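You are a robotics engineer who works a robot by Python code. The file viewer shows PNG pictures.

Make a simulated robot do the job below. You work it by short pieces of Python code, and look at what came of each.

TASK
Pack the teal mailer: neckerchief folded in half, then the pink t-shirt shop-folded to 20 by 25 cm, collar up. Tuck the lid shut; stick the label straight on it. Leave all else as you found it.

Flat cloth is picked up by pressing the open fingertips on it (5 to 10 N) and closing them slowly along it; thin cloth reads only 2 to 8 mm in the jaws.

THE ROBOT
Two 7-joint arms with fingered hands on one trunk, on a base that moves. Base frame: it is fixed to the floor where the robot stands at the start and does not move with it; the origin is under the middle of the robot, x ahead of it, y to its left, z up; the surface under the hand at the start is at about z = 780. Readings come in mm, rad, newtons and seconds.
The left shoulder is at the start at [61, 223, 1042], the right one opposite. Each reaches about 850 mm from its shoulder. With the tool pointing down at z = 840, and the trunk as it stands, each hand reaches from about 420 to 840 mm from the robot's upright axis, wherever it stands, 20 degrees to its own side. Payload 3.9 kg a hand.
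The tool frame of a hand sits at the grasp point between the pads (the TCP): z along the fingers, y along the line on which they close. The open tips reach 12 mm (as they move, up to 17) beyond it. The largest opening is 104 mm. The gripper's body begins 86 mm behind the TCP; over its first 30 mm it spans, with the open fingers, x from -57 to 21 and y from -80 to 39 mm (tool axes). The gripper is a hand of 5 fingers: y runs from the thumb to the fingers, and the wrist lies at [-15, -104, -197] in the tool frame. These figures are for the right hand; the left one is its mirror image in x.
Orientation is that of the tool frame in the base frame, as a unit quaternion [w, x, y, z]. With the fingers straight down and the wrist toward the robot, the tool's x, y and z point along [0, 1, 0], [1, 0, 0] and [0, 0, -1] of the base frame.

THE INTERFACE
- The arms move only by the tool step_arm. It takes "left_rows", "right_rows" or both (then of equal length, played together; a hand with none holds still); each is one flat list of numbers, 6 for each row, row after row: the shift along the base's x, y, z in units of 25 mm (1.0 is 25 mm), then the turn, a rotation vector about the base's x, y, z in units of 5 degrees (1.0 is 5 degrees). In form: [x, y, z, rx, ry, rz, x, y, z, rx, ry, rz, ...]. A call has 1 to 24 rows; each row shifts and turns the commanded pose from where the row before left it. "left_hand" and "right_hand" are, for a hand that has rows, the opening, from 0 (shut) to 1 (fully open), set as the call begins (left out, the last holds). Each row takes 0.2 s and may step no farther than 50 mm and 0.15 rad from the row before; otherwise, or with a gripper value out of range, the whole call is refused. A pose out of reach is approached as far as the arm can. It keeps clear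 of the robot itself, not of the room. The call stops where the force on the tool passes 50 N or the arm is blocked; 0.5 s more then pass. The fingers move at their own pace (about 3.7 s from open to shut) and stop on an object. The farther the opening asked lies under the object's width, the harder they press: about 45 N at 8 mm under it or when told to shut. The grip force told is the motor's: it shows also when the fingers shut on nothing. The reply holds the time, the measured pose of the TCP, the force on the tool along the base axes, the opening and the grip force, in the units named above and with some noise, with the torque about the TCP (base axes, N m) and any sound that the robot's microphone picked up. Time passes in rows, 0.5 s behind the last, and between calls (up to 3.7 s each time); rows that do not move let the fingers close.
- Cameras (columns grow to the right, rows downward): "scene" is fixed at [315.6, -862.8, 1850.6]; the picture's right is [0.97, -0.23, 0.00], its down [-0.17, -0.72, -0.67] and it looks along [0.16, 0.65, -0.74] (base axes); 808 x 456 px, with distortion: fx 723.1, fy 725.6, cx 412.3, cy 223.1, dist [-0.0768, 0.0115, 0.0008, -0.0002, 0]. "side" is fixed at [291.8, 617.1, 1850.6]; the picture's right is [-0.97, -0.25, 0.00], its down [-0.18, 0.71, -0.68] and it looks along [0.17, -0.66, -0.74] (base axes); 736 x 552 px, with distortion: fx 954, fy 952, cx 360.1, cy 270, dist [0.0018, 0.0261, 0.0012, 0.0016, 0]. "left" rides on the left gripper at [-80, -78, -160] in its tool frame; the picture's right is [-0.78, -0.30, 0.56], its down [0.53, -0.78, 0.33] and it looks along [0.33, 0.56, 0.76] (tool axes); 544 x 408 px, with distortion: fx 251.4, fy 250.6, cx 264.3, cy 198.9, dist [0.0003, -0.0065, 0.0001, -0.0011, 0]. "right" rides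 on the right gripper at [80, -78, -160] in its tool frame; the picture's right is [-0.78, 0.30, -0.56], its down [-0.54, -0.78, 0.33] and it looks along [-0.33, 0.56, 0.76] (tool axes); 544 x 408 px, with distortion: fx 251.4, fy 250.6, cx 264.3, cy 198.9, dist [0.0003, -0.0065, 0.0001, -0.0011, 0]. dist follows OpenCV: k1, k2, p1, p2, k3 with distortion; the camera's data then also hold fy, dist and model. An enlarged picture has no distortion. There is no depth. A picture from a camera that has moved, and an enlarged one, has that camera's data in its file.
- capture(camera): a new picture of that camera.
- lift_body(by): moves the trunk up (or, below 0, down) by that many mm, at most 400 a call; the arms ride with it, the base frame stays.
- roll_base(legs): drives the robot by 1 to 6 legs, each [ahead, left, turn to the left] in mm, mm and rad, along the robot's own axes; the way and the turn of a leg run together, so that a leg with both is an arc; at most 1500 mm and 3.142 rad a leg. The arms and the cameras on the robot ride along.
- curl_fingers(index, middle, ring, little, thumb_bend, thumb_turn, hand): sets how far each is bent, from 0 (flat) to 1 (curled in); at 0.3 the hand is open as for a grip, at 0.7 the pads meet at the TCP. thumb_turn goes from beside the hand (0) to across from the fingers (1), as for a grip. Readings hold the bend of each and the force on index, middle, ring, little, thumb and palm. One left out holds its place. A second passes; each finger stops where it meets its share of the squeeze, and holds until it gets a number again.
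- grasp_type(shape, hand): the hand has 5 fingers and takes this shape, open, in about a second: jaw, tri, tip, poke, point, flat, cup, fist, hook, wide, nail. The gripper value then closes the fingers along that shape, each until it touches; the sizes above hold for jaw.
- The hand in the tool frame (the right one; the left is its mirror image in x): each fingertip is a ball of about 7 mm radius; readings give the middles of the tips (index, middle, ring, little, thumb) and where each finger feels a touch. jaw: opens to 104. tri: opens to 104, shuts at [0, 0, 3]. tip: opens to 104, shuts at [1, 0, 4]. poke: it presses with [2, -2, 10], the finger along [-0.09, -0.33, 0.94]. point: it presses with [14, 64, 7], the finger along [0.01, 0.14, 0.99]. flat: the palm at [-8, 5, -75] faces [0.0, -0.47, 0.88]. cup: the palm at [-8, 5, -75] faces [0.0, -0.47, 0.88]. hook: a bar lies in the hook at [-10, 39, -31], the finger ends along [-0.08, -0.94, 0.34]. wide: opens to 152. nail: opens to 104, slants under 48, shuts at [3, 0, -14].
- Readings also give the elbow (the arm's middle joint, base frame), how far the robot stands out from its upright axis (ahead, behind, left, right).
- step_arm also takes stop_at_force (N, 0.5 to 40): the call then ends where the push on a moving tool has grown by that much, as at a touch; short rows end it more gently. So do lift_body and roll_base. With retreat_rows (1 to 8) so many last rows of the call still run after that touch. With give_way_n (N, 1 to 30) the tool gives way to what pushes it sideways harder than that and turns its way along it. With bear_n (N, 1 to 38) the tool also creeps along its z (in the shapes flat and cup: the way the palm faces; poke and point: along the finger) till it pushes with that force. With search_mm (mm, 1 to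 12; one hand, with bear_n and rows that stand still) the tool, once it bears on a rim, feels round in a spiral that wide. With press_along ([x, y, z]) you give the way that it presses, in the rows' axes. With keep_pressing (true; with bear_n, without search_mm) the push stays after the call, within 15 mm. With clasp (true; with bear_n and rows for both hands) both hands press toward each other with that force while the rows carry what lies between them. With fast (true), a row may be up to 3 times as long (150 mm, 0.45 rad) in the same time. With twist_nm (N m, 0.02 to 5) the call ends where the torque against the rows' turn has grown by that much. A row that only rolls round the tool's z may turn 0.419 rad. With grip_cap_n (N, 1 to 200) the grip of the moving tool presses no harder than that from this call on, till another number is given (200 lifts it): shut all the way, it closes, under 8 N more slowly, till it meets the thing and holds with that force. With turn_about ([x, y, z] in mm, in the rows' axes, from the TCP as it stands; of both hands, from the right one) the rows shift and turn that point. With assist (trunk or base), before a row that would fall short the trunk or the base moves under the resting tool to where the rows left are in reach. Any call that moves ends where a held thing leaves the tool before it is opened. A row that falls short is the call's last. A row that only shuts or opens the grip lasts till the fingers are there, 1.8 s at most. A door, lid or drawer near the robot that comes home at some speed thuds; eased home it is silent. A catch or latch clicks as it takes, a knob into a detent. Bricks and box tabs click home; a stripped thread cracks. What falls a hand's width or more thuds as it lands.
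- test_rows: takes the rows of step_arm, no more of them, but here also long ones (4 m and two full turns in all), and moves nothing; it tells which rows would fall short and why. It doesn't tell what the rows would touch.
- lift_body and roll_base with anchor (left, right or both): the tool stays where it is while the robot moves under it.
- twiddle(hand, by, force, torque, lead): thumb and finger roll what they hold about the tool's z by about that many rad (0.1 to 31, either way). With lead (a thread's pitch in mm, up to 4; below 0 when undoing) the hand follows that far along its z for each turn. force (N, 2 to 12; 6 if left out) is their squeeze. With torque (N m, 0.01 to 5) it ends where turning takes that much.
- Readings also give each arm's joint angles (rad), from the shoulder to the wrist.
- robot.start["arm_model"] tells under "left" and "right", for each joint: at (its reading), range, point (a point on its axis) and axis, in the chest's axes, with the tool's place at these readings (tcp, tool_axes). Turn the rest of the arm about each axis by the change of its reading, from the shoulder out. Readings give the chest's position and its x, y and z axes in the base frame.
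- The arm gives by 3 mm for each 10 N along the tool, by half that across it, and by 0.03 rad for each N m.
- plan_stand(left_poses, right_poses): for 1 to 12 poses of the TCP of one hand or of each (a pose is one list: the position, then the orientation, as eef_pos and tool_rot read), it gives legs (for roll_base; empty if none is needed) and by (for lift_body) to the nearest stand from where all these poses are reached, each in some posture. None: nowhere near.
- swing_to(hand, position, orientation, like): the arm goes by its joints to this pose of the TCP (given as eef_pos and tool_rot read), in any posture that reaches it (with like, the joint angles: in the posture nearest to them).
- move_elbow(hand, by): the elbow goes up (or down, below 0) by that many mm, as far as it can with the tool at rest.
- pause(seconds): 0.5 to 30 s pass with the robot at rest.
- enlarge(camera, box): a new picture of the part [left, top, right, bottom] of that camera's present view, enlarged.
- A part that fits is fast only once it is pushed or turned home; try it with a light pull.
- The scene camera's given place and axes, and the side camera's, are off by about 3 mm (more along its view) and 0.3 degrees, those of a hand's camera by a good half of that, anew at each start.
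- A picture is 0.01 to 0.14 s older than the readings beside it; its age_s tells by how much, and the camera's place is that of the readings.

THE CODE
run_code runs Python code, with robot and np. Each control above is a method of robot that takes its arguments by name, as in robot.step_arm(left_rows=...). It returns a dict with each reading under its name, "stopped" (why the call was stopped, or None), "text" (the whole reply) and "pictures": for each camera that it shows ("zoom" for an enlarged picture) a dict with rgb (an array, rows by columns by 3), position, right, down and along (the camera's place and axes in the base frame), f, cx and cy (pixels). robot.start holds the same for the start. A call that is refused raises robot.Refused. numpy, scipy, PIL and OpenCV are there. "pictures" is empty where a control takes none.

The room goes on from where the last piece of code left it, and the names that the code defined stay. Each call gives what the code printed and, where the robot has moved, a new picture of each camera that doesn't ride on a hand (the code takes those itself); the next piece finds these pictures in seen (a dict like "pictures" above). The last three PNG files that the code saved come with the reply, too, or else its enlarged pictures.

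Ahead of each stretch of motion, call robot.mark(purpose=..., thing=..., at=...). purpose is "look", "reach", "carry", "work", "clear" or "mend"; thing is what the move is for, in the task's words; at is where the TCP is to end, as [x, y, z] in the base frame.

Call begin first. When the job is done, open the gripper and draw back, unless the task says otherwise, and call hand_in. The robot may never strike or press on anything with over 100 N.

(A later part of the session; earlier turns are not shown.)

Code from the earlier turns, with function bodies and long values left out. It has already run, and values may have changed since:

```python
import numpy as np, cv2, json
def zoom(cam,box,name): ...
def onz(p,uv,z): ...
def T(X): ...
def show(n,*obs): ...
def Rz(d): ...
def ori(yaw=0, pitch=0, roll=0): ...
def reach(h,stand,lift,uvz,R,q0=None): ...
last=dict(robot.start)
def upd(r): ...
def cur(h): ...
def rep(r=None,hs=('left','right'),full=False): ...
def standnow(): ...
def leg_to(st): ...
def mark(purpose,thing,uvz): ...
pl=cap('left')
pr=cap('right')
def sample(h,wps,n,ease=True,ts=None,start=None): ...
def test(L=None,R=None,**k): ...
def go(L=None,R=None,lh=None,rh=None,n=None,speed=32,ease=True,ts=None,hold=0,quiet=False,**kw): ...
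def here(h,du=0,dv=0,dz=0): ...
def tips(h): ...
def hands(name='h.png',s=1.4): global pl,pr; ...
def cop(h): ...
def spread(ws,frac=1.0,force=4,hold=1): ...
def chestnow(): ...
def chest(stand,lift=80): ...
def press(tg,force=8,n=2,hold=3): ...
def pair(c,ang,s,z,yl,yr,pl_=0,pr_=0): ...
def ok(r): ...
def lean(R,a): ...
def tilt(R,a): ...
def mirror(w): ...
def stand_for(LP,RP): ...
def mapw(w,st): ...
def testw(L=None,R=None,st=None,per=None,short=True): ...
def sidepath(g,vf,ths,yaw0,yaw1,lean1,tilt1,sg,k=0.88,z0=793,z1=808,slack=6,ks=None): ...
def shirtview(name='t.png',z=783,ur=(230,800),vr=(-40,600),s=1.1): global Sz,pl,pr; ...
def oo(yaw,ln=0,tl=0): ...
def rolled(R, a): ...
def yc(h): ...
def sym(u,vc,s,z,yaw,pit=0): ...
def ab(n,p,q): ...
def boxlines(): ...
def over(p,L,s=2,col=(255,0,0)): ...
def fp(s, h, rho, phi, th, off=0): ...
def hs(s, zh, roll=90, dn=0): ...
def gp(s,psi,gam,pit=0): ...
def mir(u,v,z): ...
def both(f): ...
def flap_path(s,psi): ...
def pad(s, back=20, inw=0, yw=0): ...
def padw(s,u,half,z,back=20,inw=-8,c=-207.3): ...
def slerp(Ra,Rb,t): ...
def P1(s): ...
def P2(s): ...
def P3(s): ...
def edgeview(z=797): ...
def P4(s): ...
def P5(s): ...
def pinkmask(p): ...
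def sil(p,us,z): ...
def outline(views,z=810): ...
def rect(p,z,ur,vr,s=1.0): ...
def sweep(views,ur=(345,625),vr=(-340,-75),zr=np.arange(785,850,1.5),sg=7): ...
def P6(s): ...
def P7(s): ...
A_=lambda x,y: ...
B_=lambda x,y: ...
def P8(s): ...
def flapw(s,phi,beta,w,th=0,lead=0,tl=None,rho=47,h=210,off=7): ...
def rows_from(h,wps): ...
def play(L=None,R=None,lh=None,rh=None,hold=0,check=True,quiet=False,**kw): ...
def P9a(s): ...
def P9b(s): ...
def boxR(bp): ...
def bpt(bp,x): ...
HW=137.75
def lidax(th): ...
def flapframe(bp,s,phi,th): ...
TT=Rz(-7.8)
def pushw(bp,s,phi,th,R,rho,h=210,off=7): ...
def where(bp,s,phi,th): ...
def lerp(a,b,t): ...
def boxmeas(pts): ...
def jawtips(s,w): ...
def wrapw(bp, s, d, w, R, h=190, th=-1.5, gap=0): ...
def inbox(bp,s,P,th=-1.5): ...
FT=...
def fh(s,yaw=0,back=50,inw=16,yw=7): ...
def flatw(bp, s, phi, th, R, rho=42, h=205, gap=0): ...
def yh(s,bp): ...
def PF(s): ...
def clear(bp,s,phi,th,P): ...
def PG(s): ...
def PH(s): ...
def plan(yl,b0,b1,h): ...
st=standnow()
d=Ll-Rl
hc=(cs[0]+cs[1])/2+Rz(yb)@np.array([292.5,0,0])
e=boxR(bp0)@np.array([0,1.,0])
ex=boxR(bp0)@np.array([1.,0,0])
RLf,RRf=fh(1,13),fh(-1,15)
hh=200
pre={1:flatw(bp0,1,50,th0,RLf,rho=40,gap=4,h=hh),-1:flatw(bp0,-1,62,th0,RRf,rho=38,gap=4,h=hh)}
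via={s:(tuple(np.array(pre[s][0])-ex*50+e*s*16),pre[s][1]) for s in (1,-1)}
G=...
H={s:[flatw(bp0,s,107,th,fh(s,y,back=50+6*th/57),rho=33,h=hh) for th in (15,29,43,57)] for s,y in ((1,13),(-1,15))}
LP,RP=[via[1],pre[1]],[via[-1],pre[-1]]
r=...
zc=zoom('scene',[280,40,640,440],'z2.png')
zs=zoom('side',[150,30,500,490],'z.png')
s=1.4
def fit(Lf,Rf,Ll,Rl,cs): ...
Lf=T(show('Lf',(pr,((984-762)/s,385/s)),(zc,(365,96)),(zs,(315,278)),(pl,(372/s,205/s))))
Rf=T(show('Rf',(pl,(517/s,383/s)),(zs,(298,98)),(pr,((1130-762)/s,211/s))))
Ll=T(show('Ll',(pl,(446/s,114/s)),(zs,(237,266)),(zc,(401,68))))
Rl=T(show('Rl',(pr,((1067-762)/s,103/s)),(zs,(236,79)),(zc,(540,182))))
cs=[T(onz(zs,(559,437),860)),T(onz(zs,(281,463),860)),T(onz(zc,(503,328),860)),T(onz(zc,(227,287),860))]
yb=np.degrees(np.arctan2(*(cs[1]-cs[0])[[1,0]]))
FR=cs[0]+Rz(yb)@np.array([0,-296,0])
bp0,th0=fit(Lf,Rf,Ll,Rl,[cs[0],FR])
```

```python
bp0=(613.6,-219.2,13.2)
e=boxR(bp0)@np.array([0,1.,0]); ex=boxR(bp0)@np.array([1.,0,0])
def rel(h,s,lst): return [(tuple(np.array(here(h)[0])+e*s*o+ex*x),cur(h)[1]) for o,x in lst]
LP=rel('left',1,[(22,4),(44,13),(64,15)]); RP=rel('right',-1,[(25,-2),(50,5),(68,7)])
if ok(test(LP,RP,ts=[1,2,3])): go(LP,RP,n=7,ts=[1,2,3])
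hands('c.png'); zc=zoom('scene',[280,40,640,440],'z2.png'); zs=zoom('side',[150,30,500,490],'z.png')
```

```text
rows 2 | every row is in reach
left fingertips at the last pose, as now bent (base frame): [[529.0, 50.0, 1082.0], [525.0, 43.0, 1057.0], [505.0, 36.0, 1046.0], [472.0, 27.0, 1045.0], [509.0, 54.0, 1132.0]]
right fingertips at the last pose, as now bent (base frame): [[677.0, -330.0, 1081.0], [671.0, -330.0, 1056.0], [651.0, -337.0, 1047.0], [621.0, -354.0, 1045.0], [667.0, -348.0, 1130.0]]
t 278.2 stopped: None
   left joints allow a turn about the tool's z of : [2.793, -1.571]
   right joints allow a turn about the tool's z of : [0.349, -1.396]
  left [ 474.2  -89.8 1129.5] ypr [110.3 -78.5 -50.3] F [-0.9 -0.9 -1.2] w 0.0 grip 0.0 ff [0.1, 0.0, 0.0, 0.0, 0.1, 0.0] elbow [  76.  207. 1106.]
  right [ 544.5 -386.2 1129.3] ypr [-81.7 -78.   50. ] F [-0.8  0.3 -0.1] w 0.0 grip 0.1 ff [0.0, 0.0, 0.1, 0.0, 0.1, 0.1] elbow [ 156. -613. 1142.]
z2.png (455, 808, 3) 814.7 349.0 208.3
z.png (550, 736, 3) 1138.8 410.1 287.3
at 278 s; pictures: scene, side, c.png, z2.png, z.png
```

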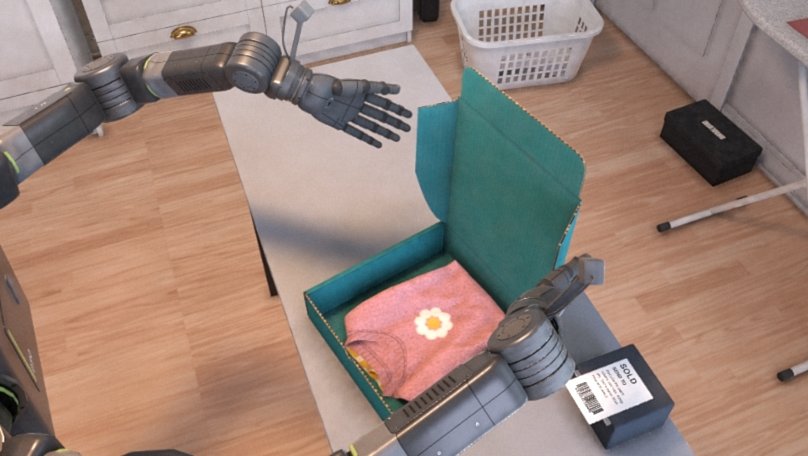

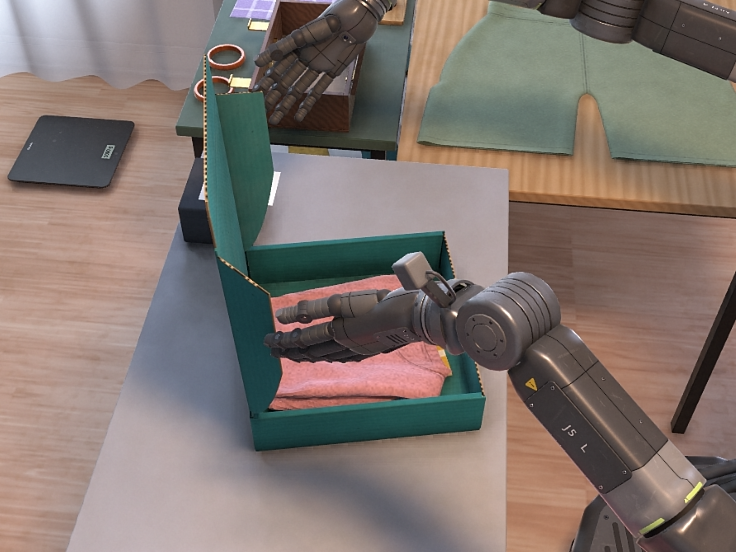

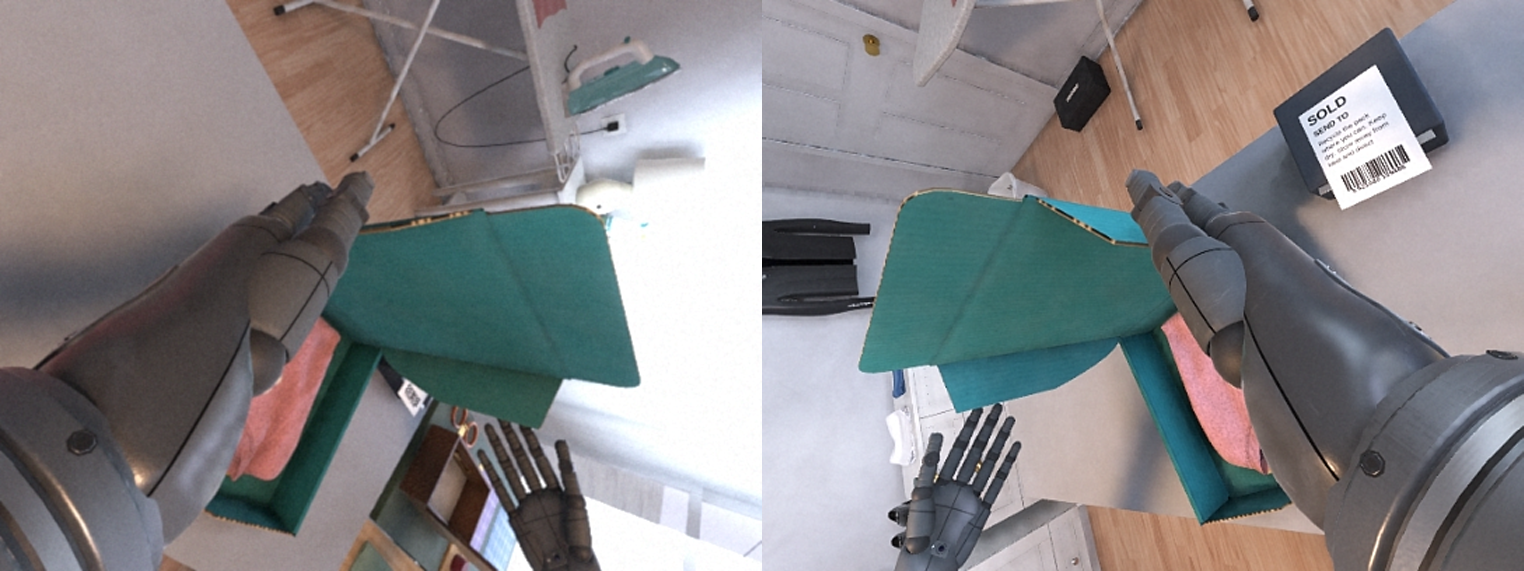

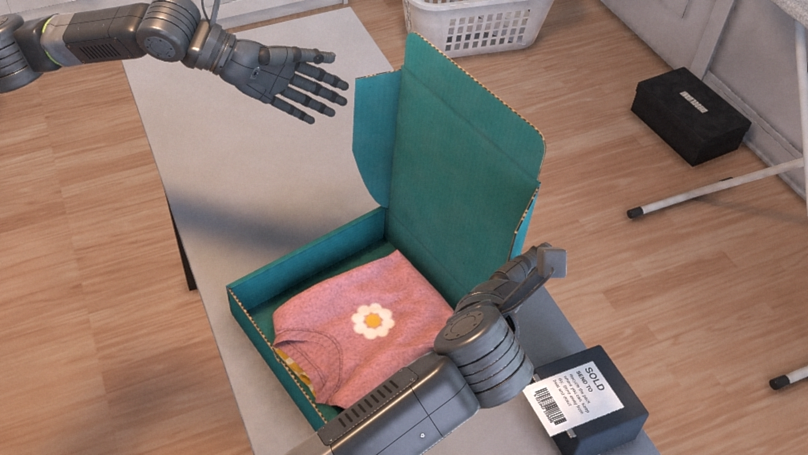

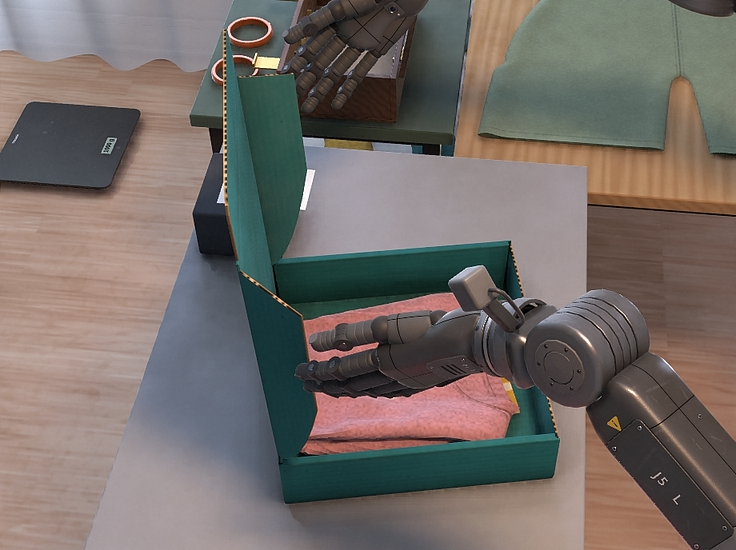

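```python
s=1.4
Lf=T(show('Lf',(pr,((957-762)/s,412/s)),(zc,(356,79)),(zs,(301,315))))
Rf=T(show('Rf',(pl,(541/s,428/s)),(zs,(293,74)),(pr,((1113-762)/s,244/s))))
Ll=T(show('Ll',(pl,(483/s,210/s)),(zs,(239,266)),(zc,(402,68))))
Rl=T(show('Rl',(pr,((1026-762)/s,196/s)),(zs,(238,78)),(zc,(540,182))))
cs=[T(onz(zs,(559,437),860)),T(onz(zs,(510,241),860))]; print(cs)
bp0,th0=fit(Lf,Rf,Ll,Rl,cs)
```

```text
Lf [ 539.2   18.7 1119.4] table [ 536.7  -54.7 1119.4] [2.1, 1.6, 1.3]
Rf [ 651.5 -301.9 1120.3] table [ 604.5 -387.5 1120.3] [0.6, 1.5, 1.4]
Ll [ 599.7   -1.6 1145.3] table [ 593.9  -83.  1145.3] [0.6, 0.9, 0.7]
Rl [ 697.  -253.2 1144.2] table [ 656.2 -345.5 1144.2] [0.6, 3.2, 3.0]
[array([ 295.5, -140.2,  860. ]), array([ 362.6, -426.8,  860. ])]
box [ 613.8 -216.8   13.2] lid yaw 13.4 theta -2.3 [ 11.  -0. 285.]
left flap [259 -38  49] 52 tips [[220, -70, 46], [196, -66, 51], [184, -67, 71], [182, -69, 104], [270, -82, 64]]
right flap [259 -26  59] 66 tips [[220, -61, 42], [196, -58, 48], [185, -59, 70], [182, -63, 103], [269, -74, 61]]
at 278 s; pictures: none, as the robot has not moved
```

```python
bp0=(613.8,-216.8,13.3)
def midw(bp,s,d,n,th,R,h=200):
    eh,nn=lidax(th); Rb=boxR(bp); P=bpt(bp,[0,s*(HW-d),859])+Rb@(h*eh+n*nn)
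    return (tuple(P-(TT@R)@FT[s][1]),R)
RLf,RRf=fh(1,13),fh(-1,13.5)
LP=[midw(bp0,1,d,n,-2.3,RLf) for d,n in ((-62,21),(-43,17),(-25,27),(-8,30),(4.5,30.6))]
RP=[midw(bp0,-1,d,n,-2.3,RRf) for d,n in ((-52,23),(-31,21),(-20,26),(-7,30),(4.5,30.6))]
ts=[3,5,7.2,9.2,11]
for s_,h,W,p in ((1,'left',LP,52),(-1,'right',RP,66)):
    Xs,Q=sample(h,W,14,False,ts); print(h,[int(clear(bp0,s_,p,-2.3,T(x)+FT[s_]@(TT@R_).T).min().round()) for x,R_ in zip(Xs[:8],Q)])
if ok(test(LP,RP,ts=ts)): go(LP,RP,n=14,ts=ts,ease=False,hold=2)
hands('c.png'); zc=zoom('scene',[280,40,640,440],'z2.png'); zs=zoom('side',[150,30,500,490],'z.png')
```

```text
left [19, 21, 20, 18, 17, 12, 5, -2]
right [25, 26, 26, 24, 21, 14, 6, 0]
rows 2 | every row is in reach
left fingertips at the last pose, as now bent (base frame): [[572.0, -9.0, 1085.0], [568.0, -15.0, 1060.0], [548.0, -22.0, 1049.0], [515.0, -32.0, 1048.0], [553.0, -4.0, 1135.0]]
right fingertips at the last pose, as now bent (base frame): [[673.0, -265.0, 1084.0], [666.0, -264.0, 1061.0], [645.0, -272.0, 1050.0], [615.0, -288.0, 1048.0], [661.0, -283.0, 1133.0]]
t 281.8 stopped: None
   left_mean force : [-2.93, 3.55, -1.47]
   left_touch : [None, [10.4, 106.6, -16.3], [33.3, 95.8, -17.6], None, None]
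   right_mean force : [1.68, -4.14, 0.5]
   right_touch : [None, [-9.2, 106.6, -17.0], [-32.8, 94.7, -17.5], None, None]
   left joints allow a turn about the tool's z of : [2.618, -1.222]
   right joints allow a turn about the tool's z of : [0.524, -1.571]
  left [ 510.5 -152.  1131.9] ypr [109.7 -77.  -49.9] F [-2.   3.8 -1.6] w 0.0 grip 0.0 ff [0.1, 2.3, 1.8, 0.0, 0.1, 0.0] elbow [ 115.  149. 1118.]
  right [ 550.4 -323.  1131.9] ypr [-83.4 -77.   50.5] F [ 0.5 -4.2  1.1] w 0.0 grip 0.0 ff [0.3, 2.9, 1.0, 0.0, 0.0, 0.1] elbow [ 164. -597. 1149.]
z2.png (455, 808, 3) 814.7 349.0 208.3
z.png (550, 736, 3) 1138.8 410.1 287.3
at 282 s; pictures: scene, side, c.png, z2.png, z.png
```

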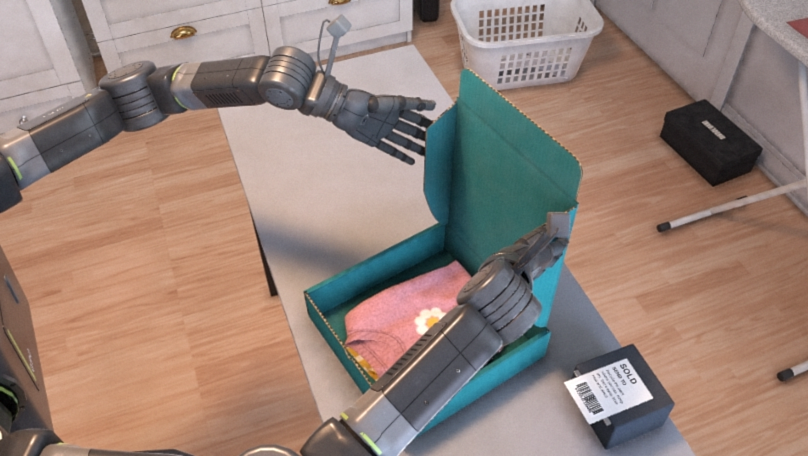

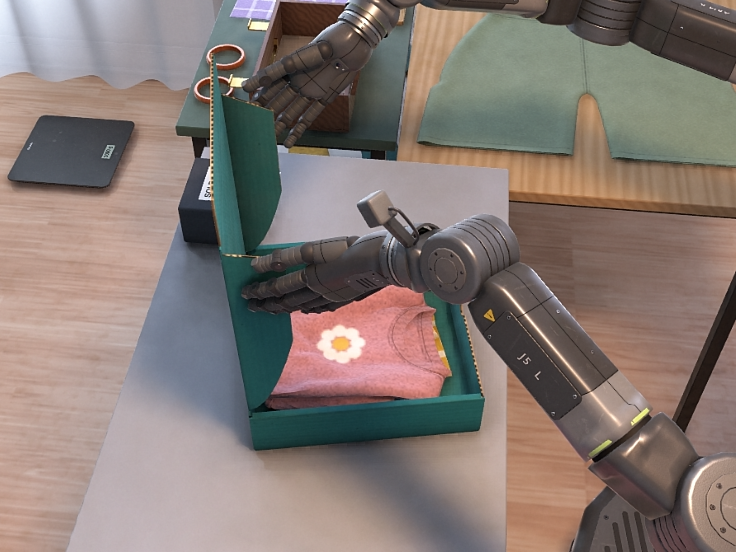

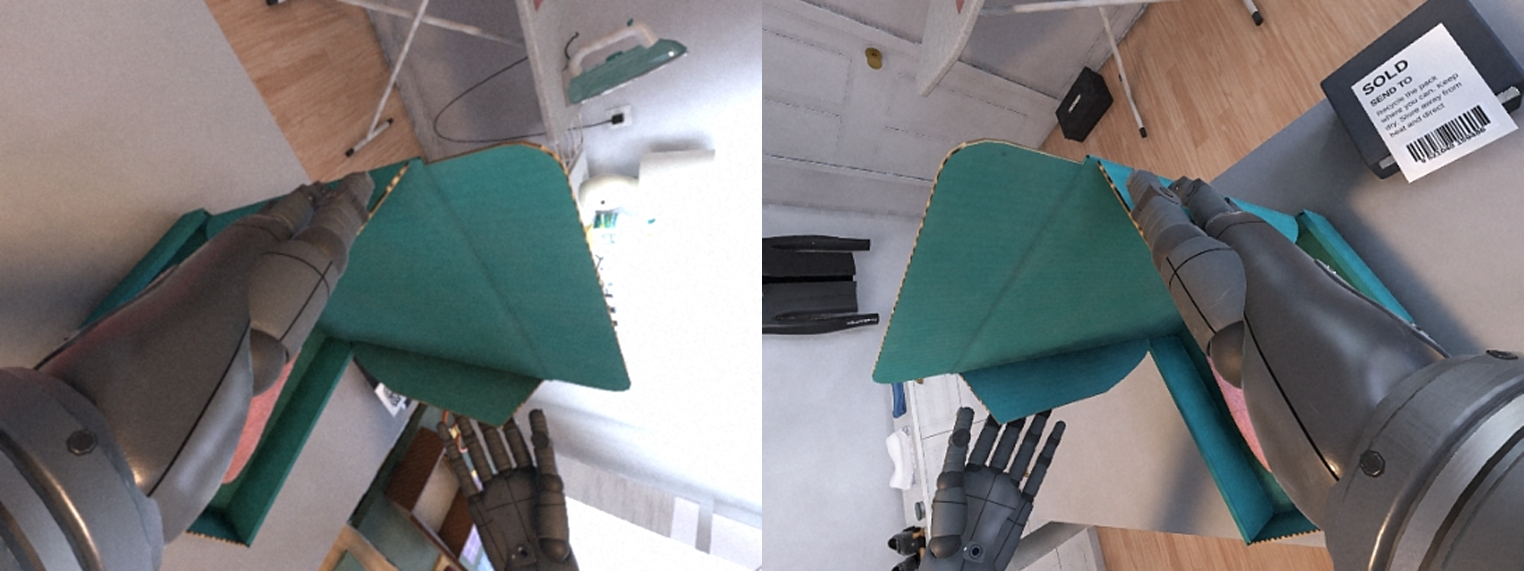

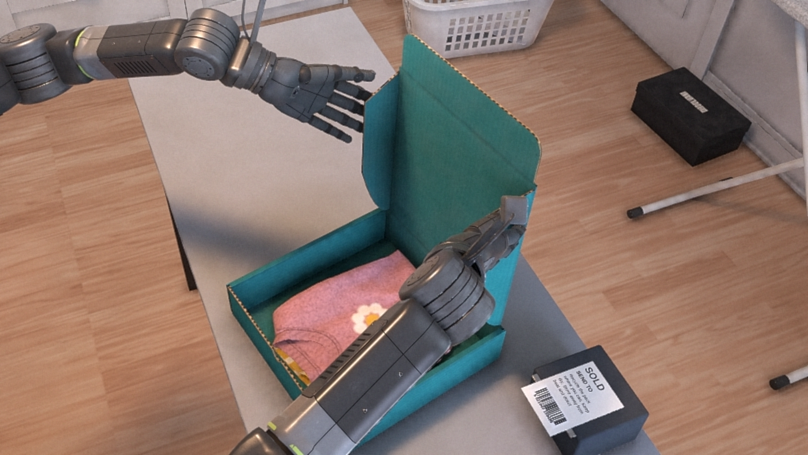

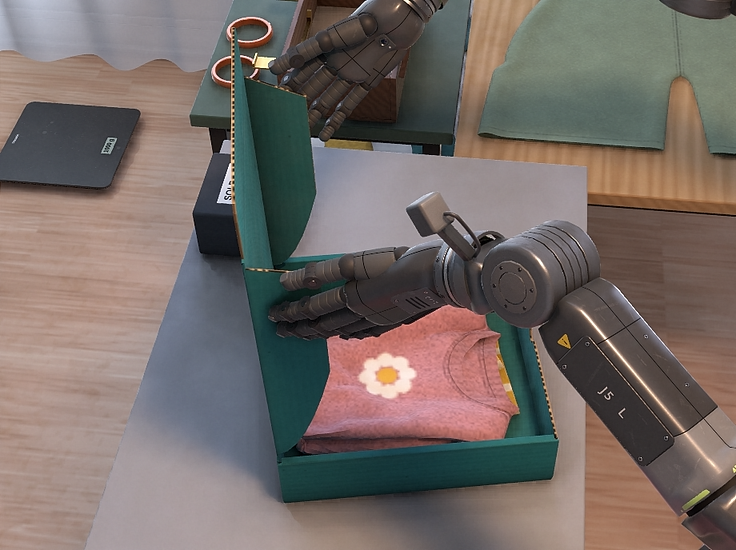

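```python
s=1.4
Lf=T(show('Lf',(pr,((997-762)/s,423/s)),(zc,(365,101))))
Rf=T(show('Rf',(pl,(499/s,426/s)),(zs,(306,96))))
Ll=T(show('Ll',(pl,(416/s,158/s)),(zs,(243,262)),(zc,(400,71))))
Rl=T(show('Rl',(pr,((1088-762)/s,157/s)),(zs,(247,78)),(zc,(535,186))))
cs=[T(onz(zs,(557,438),860)),T(onz(zs,(279,459),860))]; yb=np.degrees(np.arctan2(*(cs[1]-cs[0])[[1,0]]))+0.4
bpx,thx=fit(Lf,Rf,Ll,Rl,[cs[0],cs[0]+Rz(yb)@np.array([0,-294,0])])
```

```text
Lf [ 539.7  -26.7 1117.5] table [ 531.1  -99.7 1117.5] [0.7, 0.7]
Rf [ 632.6 -280.5 1111.1] table [ 588.7 -363.8 1111.1] [0.1, 0.1]
Ll [ 596.5   -5.1 1143.9] table [ 590.3  -86.  1143.9] [1.8, 2.9, 1.4]
Rl [ 689.5 -257.3 1143.5] table [ 648.2 -348.5 1143.5] [1.8, 4.1, 2.5]
box [ 614.4 -221.2   12.1] lid yaw 12.4 theta -1.1 [  6.   3. 284.]
left flap [257   2  61] 92 tips [[224, -7, 24], [201, -5, 28], [188, -3, 49], [187, -5, 83], [275, -18, 41]]
right flap [251   4  60] 94 tips [[225, -3, 17], [201, -1, 22], [191, 3, 45], [188, -2, 78], [275, -12, 35]]
at 282 s; pictures: none, as the robot has not moved
```

```python
bp0=(614.4,-221.2,12.4); th0=-1.1
def arcw(s,h,dd,th,R):
    k=inbox(bp0,s,[np.array(here(h)[0])+(TT@cur(h)[1])@FT[s][1]],th0)[0]
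    return midw(bp0,s,k[1]+dd,k[2],th,R,h=k[0])
LP=[arcw(1,'left',dd,th,fh(1,13,back=50+8*th/58)) for dd,th in ((4,4),(5.5,17),(5.5,31),(5.5,45),(5,58))]
RP=[arcw(-1,'right',dd,th,fh(-1,13.5,back=50+8*th/58)) for dd,th in ((4,4),(5.5,17),(5.5,31),(5.5,45),(5,58))]
ts=[1.0,2,3,4,5]
mark('work','lid of the teal mailer (lower it, side flaps inside)',RP[-1][0])
if ok(test(LP,RP,ts=ts,n=16)): go(LP,RP,n=16,ts=ts,hold=2)
hands('c.png'); zc=zoom('scene',[240,140,600,456],'z2.png'); zs=zoom('side',[200,130,520,490],'z.png')
```

```text
rows 16 | every row is in reach
left fingertips at the last pose, as now bent (base frame): [[420.0, -71.0, 967.0], [419.0, -73.0, 942.0], [401.0, -82.0, 928.0], [369.0, -90.0, 922.0], [394.0, -69.0, 1015.0]]
right fingertips at the last pose, as now bent (base frame): [[515.0, -320.0, 970.0], [512.0, -319.0, 944.0], [490.0, -323.0, 932.0], [462.0, -340.0, 926.0], [497.0, -338.0, 1016.0]]
t 285.6 stopped: None
   left_mean force : [-0.91, -0.82, -1.31]
   right_mean force : [-0.58, 0.45, -0.03]
   left joints allow a turn about the tool's z of : [6.283, -1.571]
   right joints allow a turn about the tool's z of : [2.443, -2.967]
  left [ 344.9 -196.5 1004.3] ypr [110.  -78.8 -58.2] F [-0.9 -0.7 -1.4] w 0.0 grip 0.1 ff [0.0, 0.0, 0.0, 0.0, 0.0, 0.1] elbow [ 30. 163. 939.]
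  right [ 379.2 -353.  1007.6] ypr [-83.7 -79.   57.7] F [-0.4  0.6  0. ] w 96.1 grip 0.0 ff [0.0, 0.1, 0.0, 0.0, 0.0, 0.0] elbow [  38. -730. 1099.]
z2.png (455, 808, 3) 1034.0 392.6 119.2
z.png (550, 736, 3) 1455.8 368.4 214.2
at 286 s; pictures: scene, side, c.png, z2.png, z.png
```

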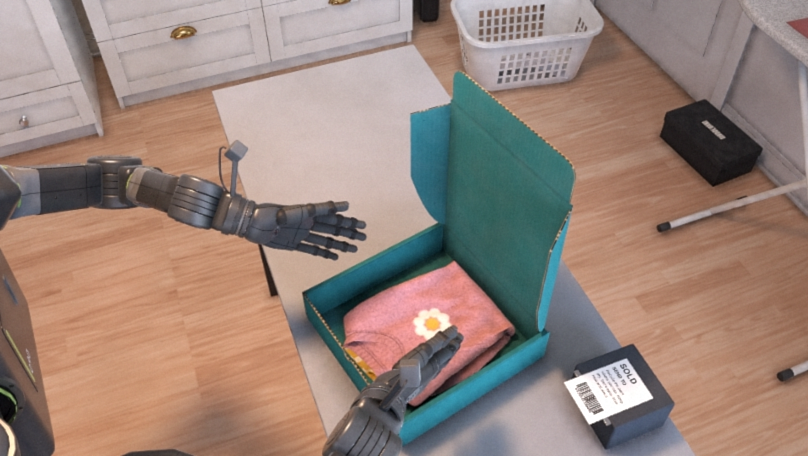

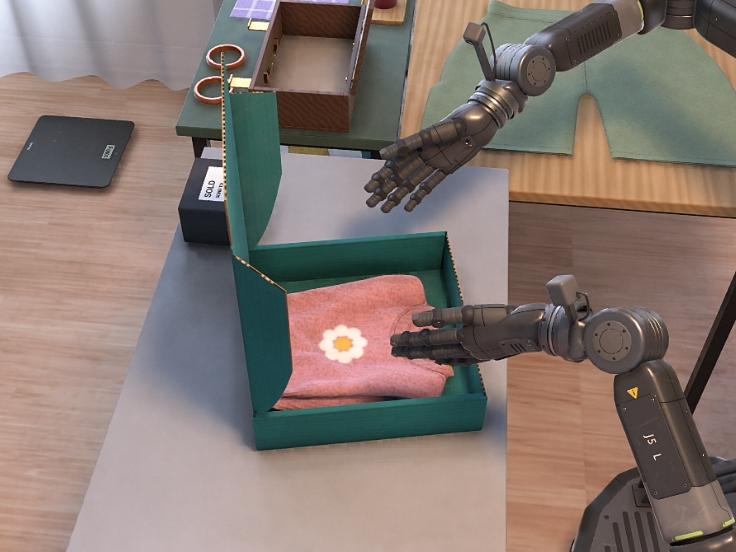

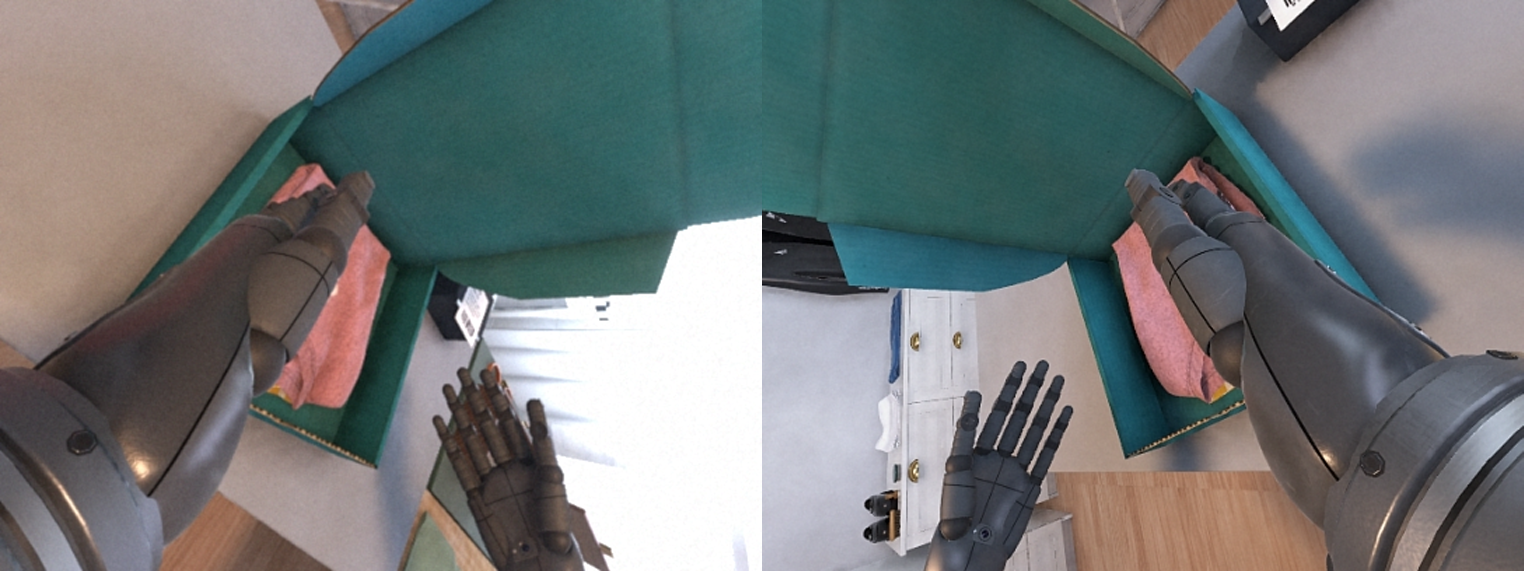

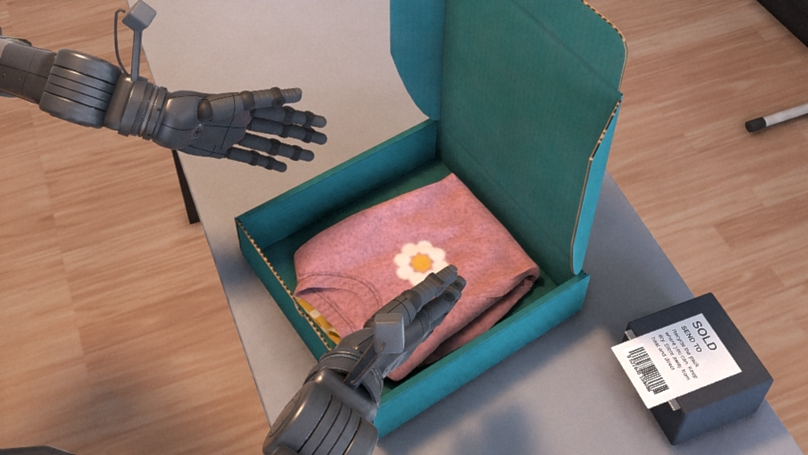

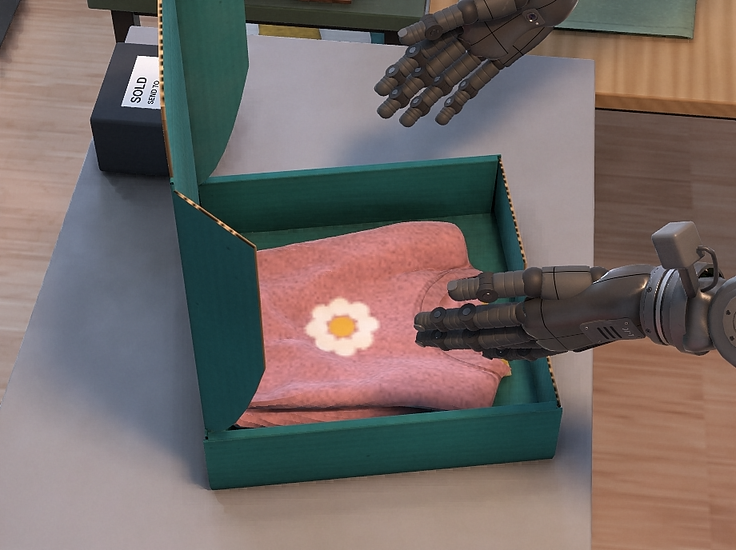

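```python
zc=zoom('scene',[280,40,640,440],'z2.png'); zs=zoom('side',[150,30,500,490],'z.png')
```

```text
z2.png (455, 808, 3) 814.7 349.0 208.3
z.png (550, 736, 3) 1138.8 410.1 287.3
at 286 s; pictures: z2.png, z.png
```

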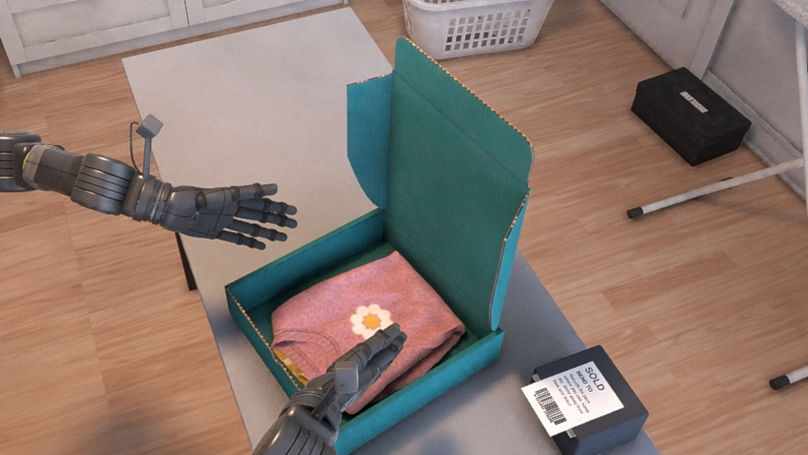

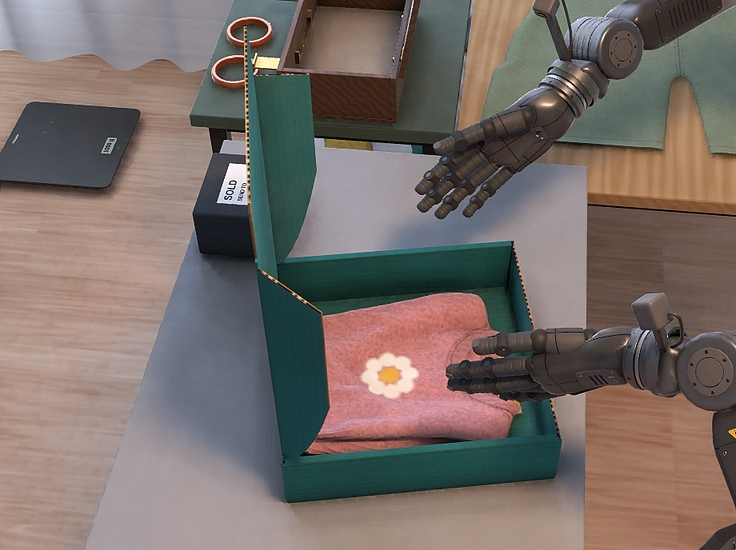

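```python
s=1.4
Lf=T(show('Lf',(pr,((846-762)/s,286/s)),(zc,(348,84)),(zs,(320,313))))
Rf=T(show('Rf',(pl,(657/s,292/s)),(zs,(309,75)),(zc,(504,238))))
Ll=T(show('Ll',(zs,(257,263)),(zc,(393,70))))
Rl=T(show('Rl',(zs,(257,73)),(zc,(529,189))))
cs=[T(onz(zs,(560,438),860)),T(onz(zs,(513,241),860))]; print(cs)
bp0,th0=fit(Lf,Rf,Ll,Rl,cs)
HC=286.
def tuckf(bp,phi,th,y=0):
    eh,n=lidax(th); Rb=boxR(bp); eh=Rb@eh; n=Rb@n; p=np.radians(phi)
    return bpt(bp,[0,y,859])+HC*eh, np.cos(p)*eh+np.sin(p)*n, np.sin(p)*eh-np.cos(p)*n
def gripw(bp,phi,th,pit,rho=40,y=0):
    C,f,m=tuckf(bp,phi,th,y); R=ori(bp[2],pit); return (tuple(C+rho*f-(TT@R)@np.array([0,-1.,3])),R)
def twrap(bp,hth,w,th,pit,y=0,gap=0,s=-1):
    eh,n=lidax(th); Rb=boxR(bp); eh=Rb@eh; n=Rb@n; R=ori(bp[2],pit); t=jawtips(s,w)@(TT@R).T
    return (tuple(bpt(bp,[0,y,859])+eh*(hth-t[4]@eh)+n*(-(7.5+gap)-(t[:3]@n).max())),R)
W=[((430,-290,1190),ori(12,20)),(tuple(np.array(gripw(bp0,0,th0,15)[0])+[-12,0,50]),ori(bp0[2],15)),gripw(bp0,0,th0,15),gripw(bp0,25,th0,50),gripw(bp0,55,th0,75),gripw(bp0,110,th0,80)]
W2=[twrap(bp0,345,42,th0,12),twrap(bp0,260,42,th0,12),twrap(bp0,241,8,th0,12)]
r=testw(None,W+W2)
q=last['right_joint angles']
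for X_,R in W+W2:
    q,ep,er,pts=reach('right',st,80,X_,R,q); print(np.round(X_),'err %.1f %.1f'%(ep,er),q.round(2),'elbow',pts[3].round(),'wrist',pts[5].round())
print(last['trunk travel left (down, up)'],last['chest position'])
```

```text
Lf [ 524.    12.8 1119.3] table [ 520.9  -58.4 1119.3] [3.0, 1.5, 1.6]
Rf [ 636.4 -307.4 1118.3] table [ 588.8 -390.9 1118.3] [2.8, 0.9, 2.3]
Ll [ 585.2   -6.  1147.9] table [ 579.   -85.4 1147.9] [0.4, 0.4]
Rl [ 678.8 -262.4 1146.8] table [ 636.9 -352.1 1146.8] [2.5, 2.5]
[array([ 294.4, -139. ,  860. ]), array([ 359. , -427.2,  860. ])]
box [ 612.1 -219.1   12.6] lid yaw 12.2 theta 0.8 [ -4.   1. 287.]
left flap [261 -39  50] 52 tips [[111, 5, 178], [86, 7, 181], [73, 12, 201], [67, 4, 233], [159, -7, 201]]
right flap [260 -25  57] 66 tips [[113, 6, 178], [89, 11, 180], [76, 10, 201], [70, 5, 235], [160, -5, 200]]
per 2 | right hand would fall short: row 4, 5, 6, 14, 15, 18 (row 4: the arm is stretched; short by 31.0 mm and 0.017 rad; no clear posture reaches the last pose from here; it does with the base 100.0 mm ahead and 0.0 to the left; it does with the tool turned by [0.471, -0.227, 0.07] rad about the base axes; with assist the robot looks for a place from which the rows are in reach)
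[ 430 -290 1190] err 0.1 0.0 [ 2.14  0.63 -1.59  1.61  1.19 -1.2   0.98] elbow [ 131. -596. 1259.] wrist [ 271. -339. 1340.]
[ 596. -220. 1238.] err 36.3 1.5 [ 2.06  0.   -1.59  0.37  1.49 -1.05  0.31] elbow [ 166. -396. 1260.] wrist [ 420. -278. 1375.]
[ 608. -220. 1188.] err 29.6 1.2 [ 2.    0.   -1.69  0.37  1.56 -0.96  0.32] elbow [ 173. -396. 1240.] wrist [ 437. -277. 1331.]
[ 590. -224. 1184.] err 0.1 0.0 [ 2.01  0.35 -1.88  1.19  0.42 -0.66  1.56] elbow [ 174. -509. 1233.] wrist [ 380. -287. 1230.]
[ 573. -228. 1169.] err 0.2 0.0 [ 1.73  0.43 -1.74  1.34 -0.49 -0.91  2.06] elbow [ 185. -532. 1151.] wrist [ 364. -290. 1119.]
[ 569. -229. 1132.] err 0.1 0.0 [ 1.63  0.42 -1.75  1.31 -0.7  -1.    2.18] elbow [ 187. -529. 1119.] wrist [ 365. -290. 1064.]
[ 588. -225. 1212.] err 29.0 1.5 [ 2.09  0.   -1.85  0.37  1.77 -1.03  0.29] elbow [ 164. -397. 1263.] wrist [ 426. -280. 1363.]
[ 589. -224. 1127.] err 1.0 0.1 [ 1.94 -0.12 -1.83  0.13  1.78 -0.97  0.16] elbow [ 172. -355. 1216.] wrist [ 451. -271. 1298.]
[ 606. -220. 1105.] err 10.0 0.9 [ 1.9  -0.09 -1.84  0.18  1.75 -0.91  0.2 ] elbow [ 177. -364. 1205.] wrist [ 458. -272. 1271.]
[-250.0, 142.0] [-156.2, -255.6, 1134.6]
at 286 s; pictures: scene, side
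```

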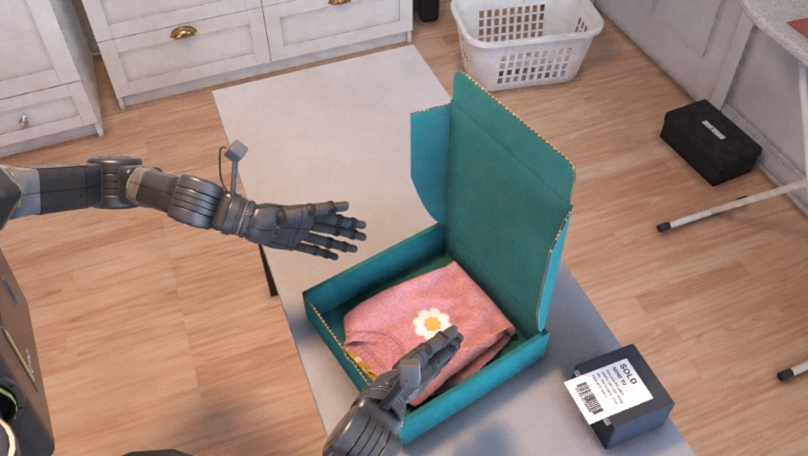

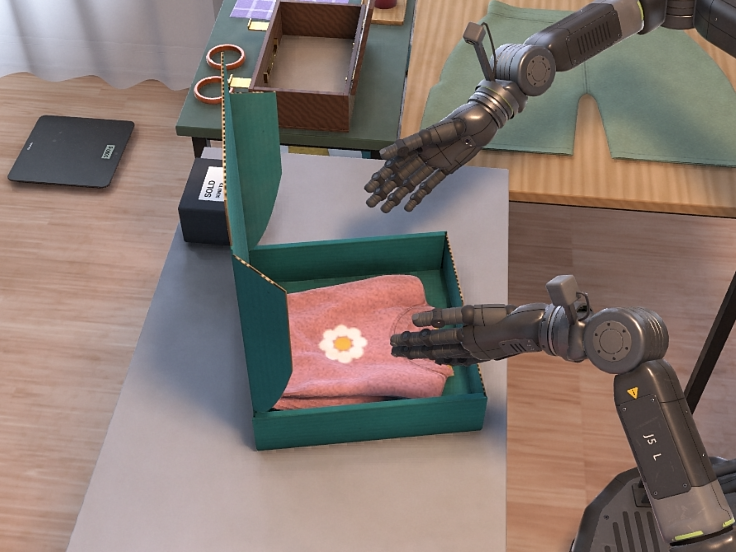

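```python
bp1=(620,-208,0)
def wo(s,bp,th,psi=60,yw=0,lag=0): return Rz(bp[2])@tilt(ori(s*yw,0,-s*psi),th-lag)
def dust(s,psi,h,lag):
    W=[wrapw(bp0,s,-50,35,wo(s,bp0,0,psi,8),h=h,th=0.8,gap=3),wrapw(bp0,s,32,35,wo(s,bp0,0,psi,8),h=h,th=0.8),wrapw(bp0,s,42,8,wo(s,bp0,0,psi,4),h=h,th=0.8)]
    for t,th in ((0.4,15),(0.8,35),(1,50),(1,65)):
        bp=lerp(bp0,bp1,t); W.append(wrapw(bp,s,42,8,wo(s,bp,th,psi,0,lag*th/65),h=h,th=th))
    return W
for stn in [(-95,-222,6),(-120,-222,6)]:
    print(stn,'tuck',end=' '); r=testw(None,W+W2,stn)
    for psi,lag in ((60,0),(45,0),(45,20)):
        print('  dust',psi,lag,end=' '); r=testw(dust(1,psi,225,lag),dust(-1,psi,225,lag),stn)
q=[1.733, 0.625, -1.421, 0.937, 1.967, -0.892, 0.475]
for X_,R in dust(-1,45,225,0):
    q,ep,er,pts=reach('right',(-95,-222,6),80,X_,R,q); print(np.round(X_),'err %.1f %.1f'%(ep,er),q.round(2),'elbow',pts[3].round(),'wrist',pts[5].round())
```

```text
(-95, -222, 6) tuck per 2 | every row is in reach
  dust 60 0 per 3 | every row is in reach
  dust 45 0 per 3 | every row is in reach
  dust 45 20 per 3 | every row is in reach
(-120, -222, 6) tuck per 2 | every row is in reach
  dust 60 0 per 3 | every row is in reach
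  dust 45 0 per 3 | every row is in reach
  dust 45 20 per 3 | every row is in reach
[ 641. -411. 1085.] err 0.1 0.0 [ 1.72  0.63 -1.35  0.66  2.06 -1.06  0.2 ] elbow [ 252. -585. 1154.] wrist [ 549. -569. 1214.]
[ 620. -331. 1085.] err 0.0 0.0 [ 1.74  0.65 -1.43  0.96  1.96 -0.89  0.49] elbow [ 249. -591. 1156.] wrist [ 528. -489. 1214.]
[ 629. -316. 1086.] err 0.1 0.0 [ 1.73  0.55 -1.39  0.8   2.02 -0.96  0.35] elbow [ 263. -562. 1155.] wrist [ 548. -480. 1214.]
[ 567. -320. 1077.] err 0.0 0.0 [ 1.67  0.89 -1.46  1.45  1.8  -0.54  0.59] elbow [ 206. -656. 1136.] wrist [ 454. -486. 1175.]
[ 490. -314. 1043.] err 0.0 0.0 [ 1.19  1.09 -1.14  1.97  0.46 -0.36  1.56] elbow [ 144. -702. 1062.] wrist [ 338. -471. 1089.]
[ 444. -306. 1003.] err 0.0 0.0 [ 0.55  0.97 -0.68  2.13 -0.31 -0.35  1.8 ] elbow [  90. -689.  962.] wrist [ 278. -456. 1005.]
[ 413. -306.  952.] err 0.0 0.0 [ 0.06  0.51 -0.2   2.04 -0.92  0.12  1.79] elbow [  -9. -591.  840.] wrist [ 252. -456.  912.]
at 286 s; pictures: scene, side
```

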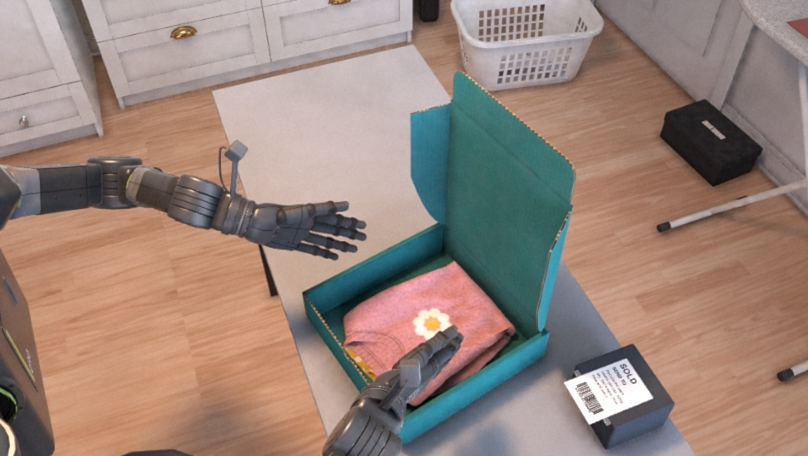

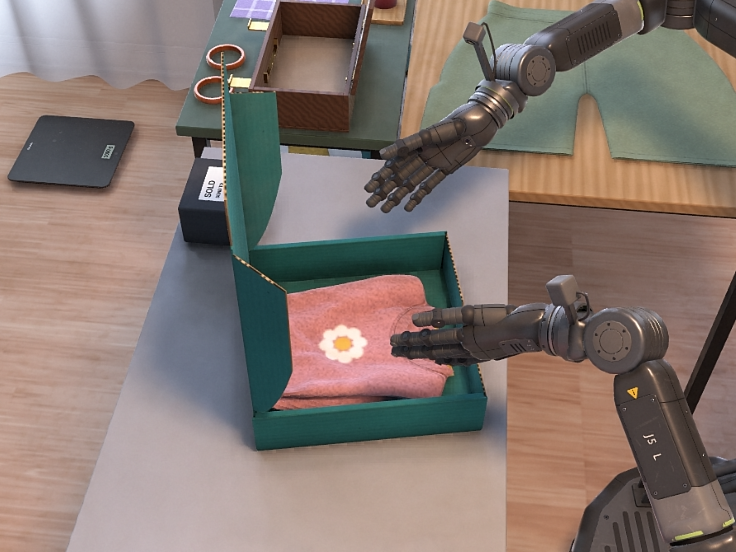

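```python
W_t=gripw(bp0,0,th0,15)
mark('reach','tuck flap of the teal mailer\'s lid',W_t[0])
r=upd(robot.roll_base(legs=[leg_to((-115,-222,6))])); st=standnow(); print(st,r.get('stopped'))
upd(robot.grasp_type(shape='jaw',hand='left')); r=upd(robot.grasp_type(shape='jaw',hand='right')); rep(r)
e=boxR(bp0)@np.array([0,1.,0]); ex=boxR(bp0)@np.array([1.,0,0])
up=np.array(W_t[0])+[0,0,54]
RP=[(tuple(up-ex*135-e*25+[0,0,-45]),slerp(cur('right')[1],W_t[1],0.7)),(tuple(up-ex*55),W_t[1]),(tuple(up),W_t[1])]
Lp=wrapw(bp0,1,-75,35,wo(1,bp0,0,45,8),h=225,th=0.8,gap=3)
LP=[(tuple(np.array(Lp[0])-ex*105+e*0+[0,0,-25]),slerp(cur('left')[1],Lp[1],0.7)),(tuple(np.array(Lp[0])-ex*45),Lp[1]),Lp]
ts=[3,4.3,5.4]
for s_,h,Wp in ((1,'left',LP),(-1,'right',RP)):
    Xs,Q=sample(h,Wp,16,True,ts); print(h,[inbox(bp0,s_,T(x)+jawtips(s_,max(35,104-5.6*i))[[1,4]]@(TT@R_).T,th0).tolist() for i,(x,R_) in enumerate(zip(Xs,Q))][::2])
r=test(LP,RP,ts=ts,n=16)
```

```text
(np.float64(-112.2), np.float64(-222.6), np.float64(5.8)) None
t 289.2 stopped: None
  left [ 415.5 -188.2 1003.9] ypr [110.  -78.8 -58.2] F [-1.1 -0.9 -1. ] w 101.5 grip 0.1 ff [0.0, 0.1, 0.0, 0.0, 0.0, 0.1] elbow [101. 172. 939.]
  right [ 449.8 -344.6 1007.7] ypr [-83.7 -79.   57.7] F [-0.4  0.5 -0.3] w 97.6 grip 0.1 ff [0.0, 0.0, 0.0, 0.0, 0.0, 0.1] elbow [ 108. -721. 1099.]
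left [[[106, 51, 141], [179, 85, 230]], [[117, 30, 135], [179, 61, 218]], [[132, -4, 124], [183, 26, 202]], [[153, -48, 107], [191, -21, 180]], [[179, -84, 89], [203, -62, 156]], [[207, -92, 56], [221, -75, 116]], [[216, -89, 20], [225, -75, 70]], [[216, -89, 0], [225, -75, 47]], [[216, -89, -13], [225, -75, 35]]]
right [[[110, 39, 141], [183, 70, 231]], [[140, 42, 142], [202, 75, 225]], [[187, 49, 139], [233, 83, 217]], [[252, 64, 128], [278, 98, 203]], [[318, 89, 108], [324, 117, 178]], [[372, 117, 62], [364, 134, 123]], [[386, 128, 15], [375, 139, 65]], [[385, 129, -11], [375, 140, 37]], [[385, 127, -25], [374, 138, 23]]]
rows 24 | every row is in reach
left fingertips at the last pose, as now bent (base frame): [[602.0, 88.0, 1088.0], [597.0, 98.0, 1076.0], [591.0, 111.0, 1067.0], [576.0, 132.0, 1069.0], [495.0, 36.0, 1084.0]]
right fingertips at the last pose, as now bent (base frame): [[685.0, -109.0, 1256.0], [692.0, -124.0, 1254.0], [698.0, -140.0, 1258.0], [697.0, -159.0, 1278.0], [580.0, -148.0, 1225.0]]
at 289 s; pictures: scene, side
```

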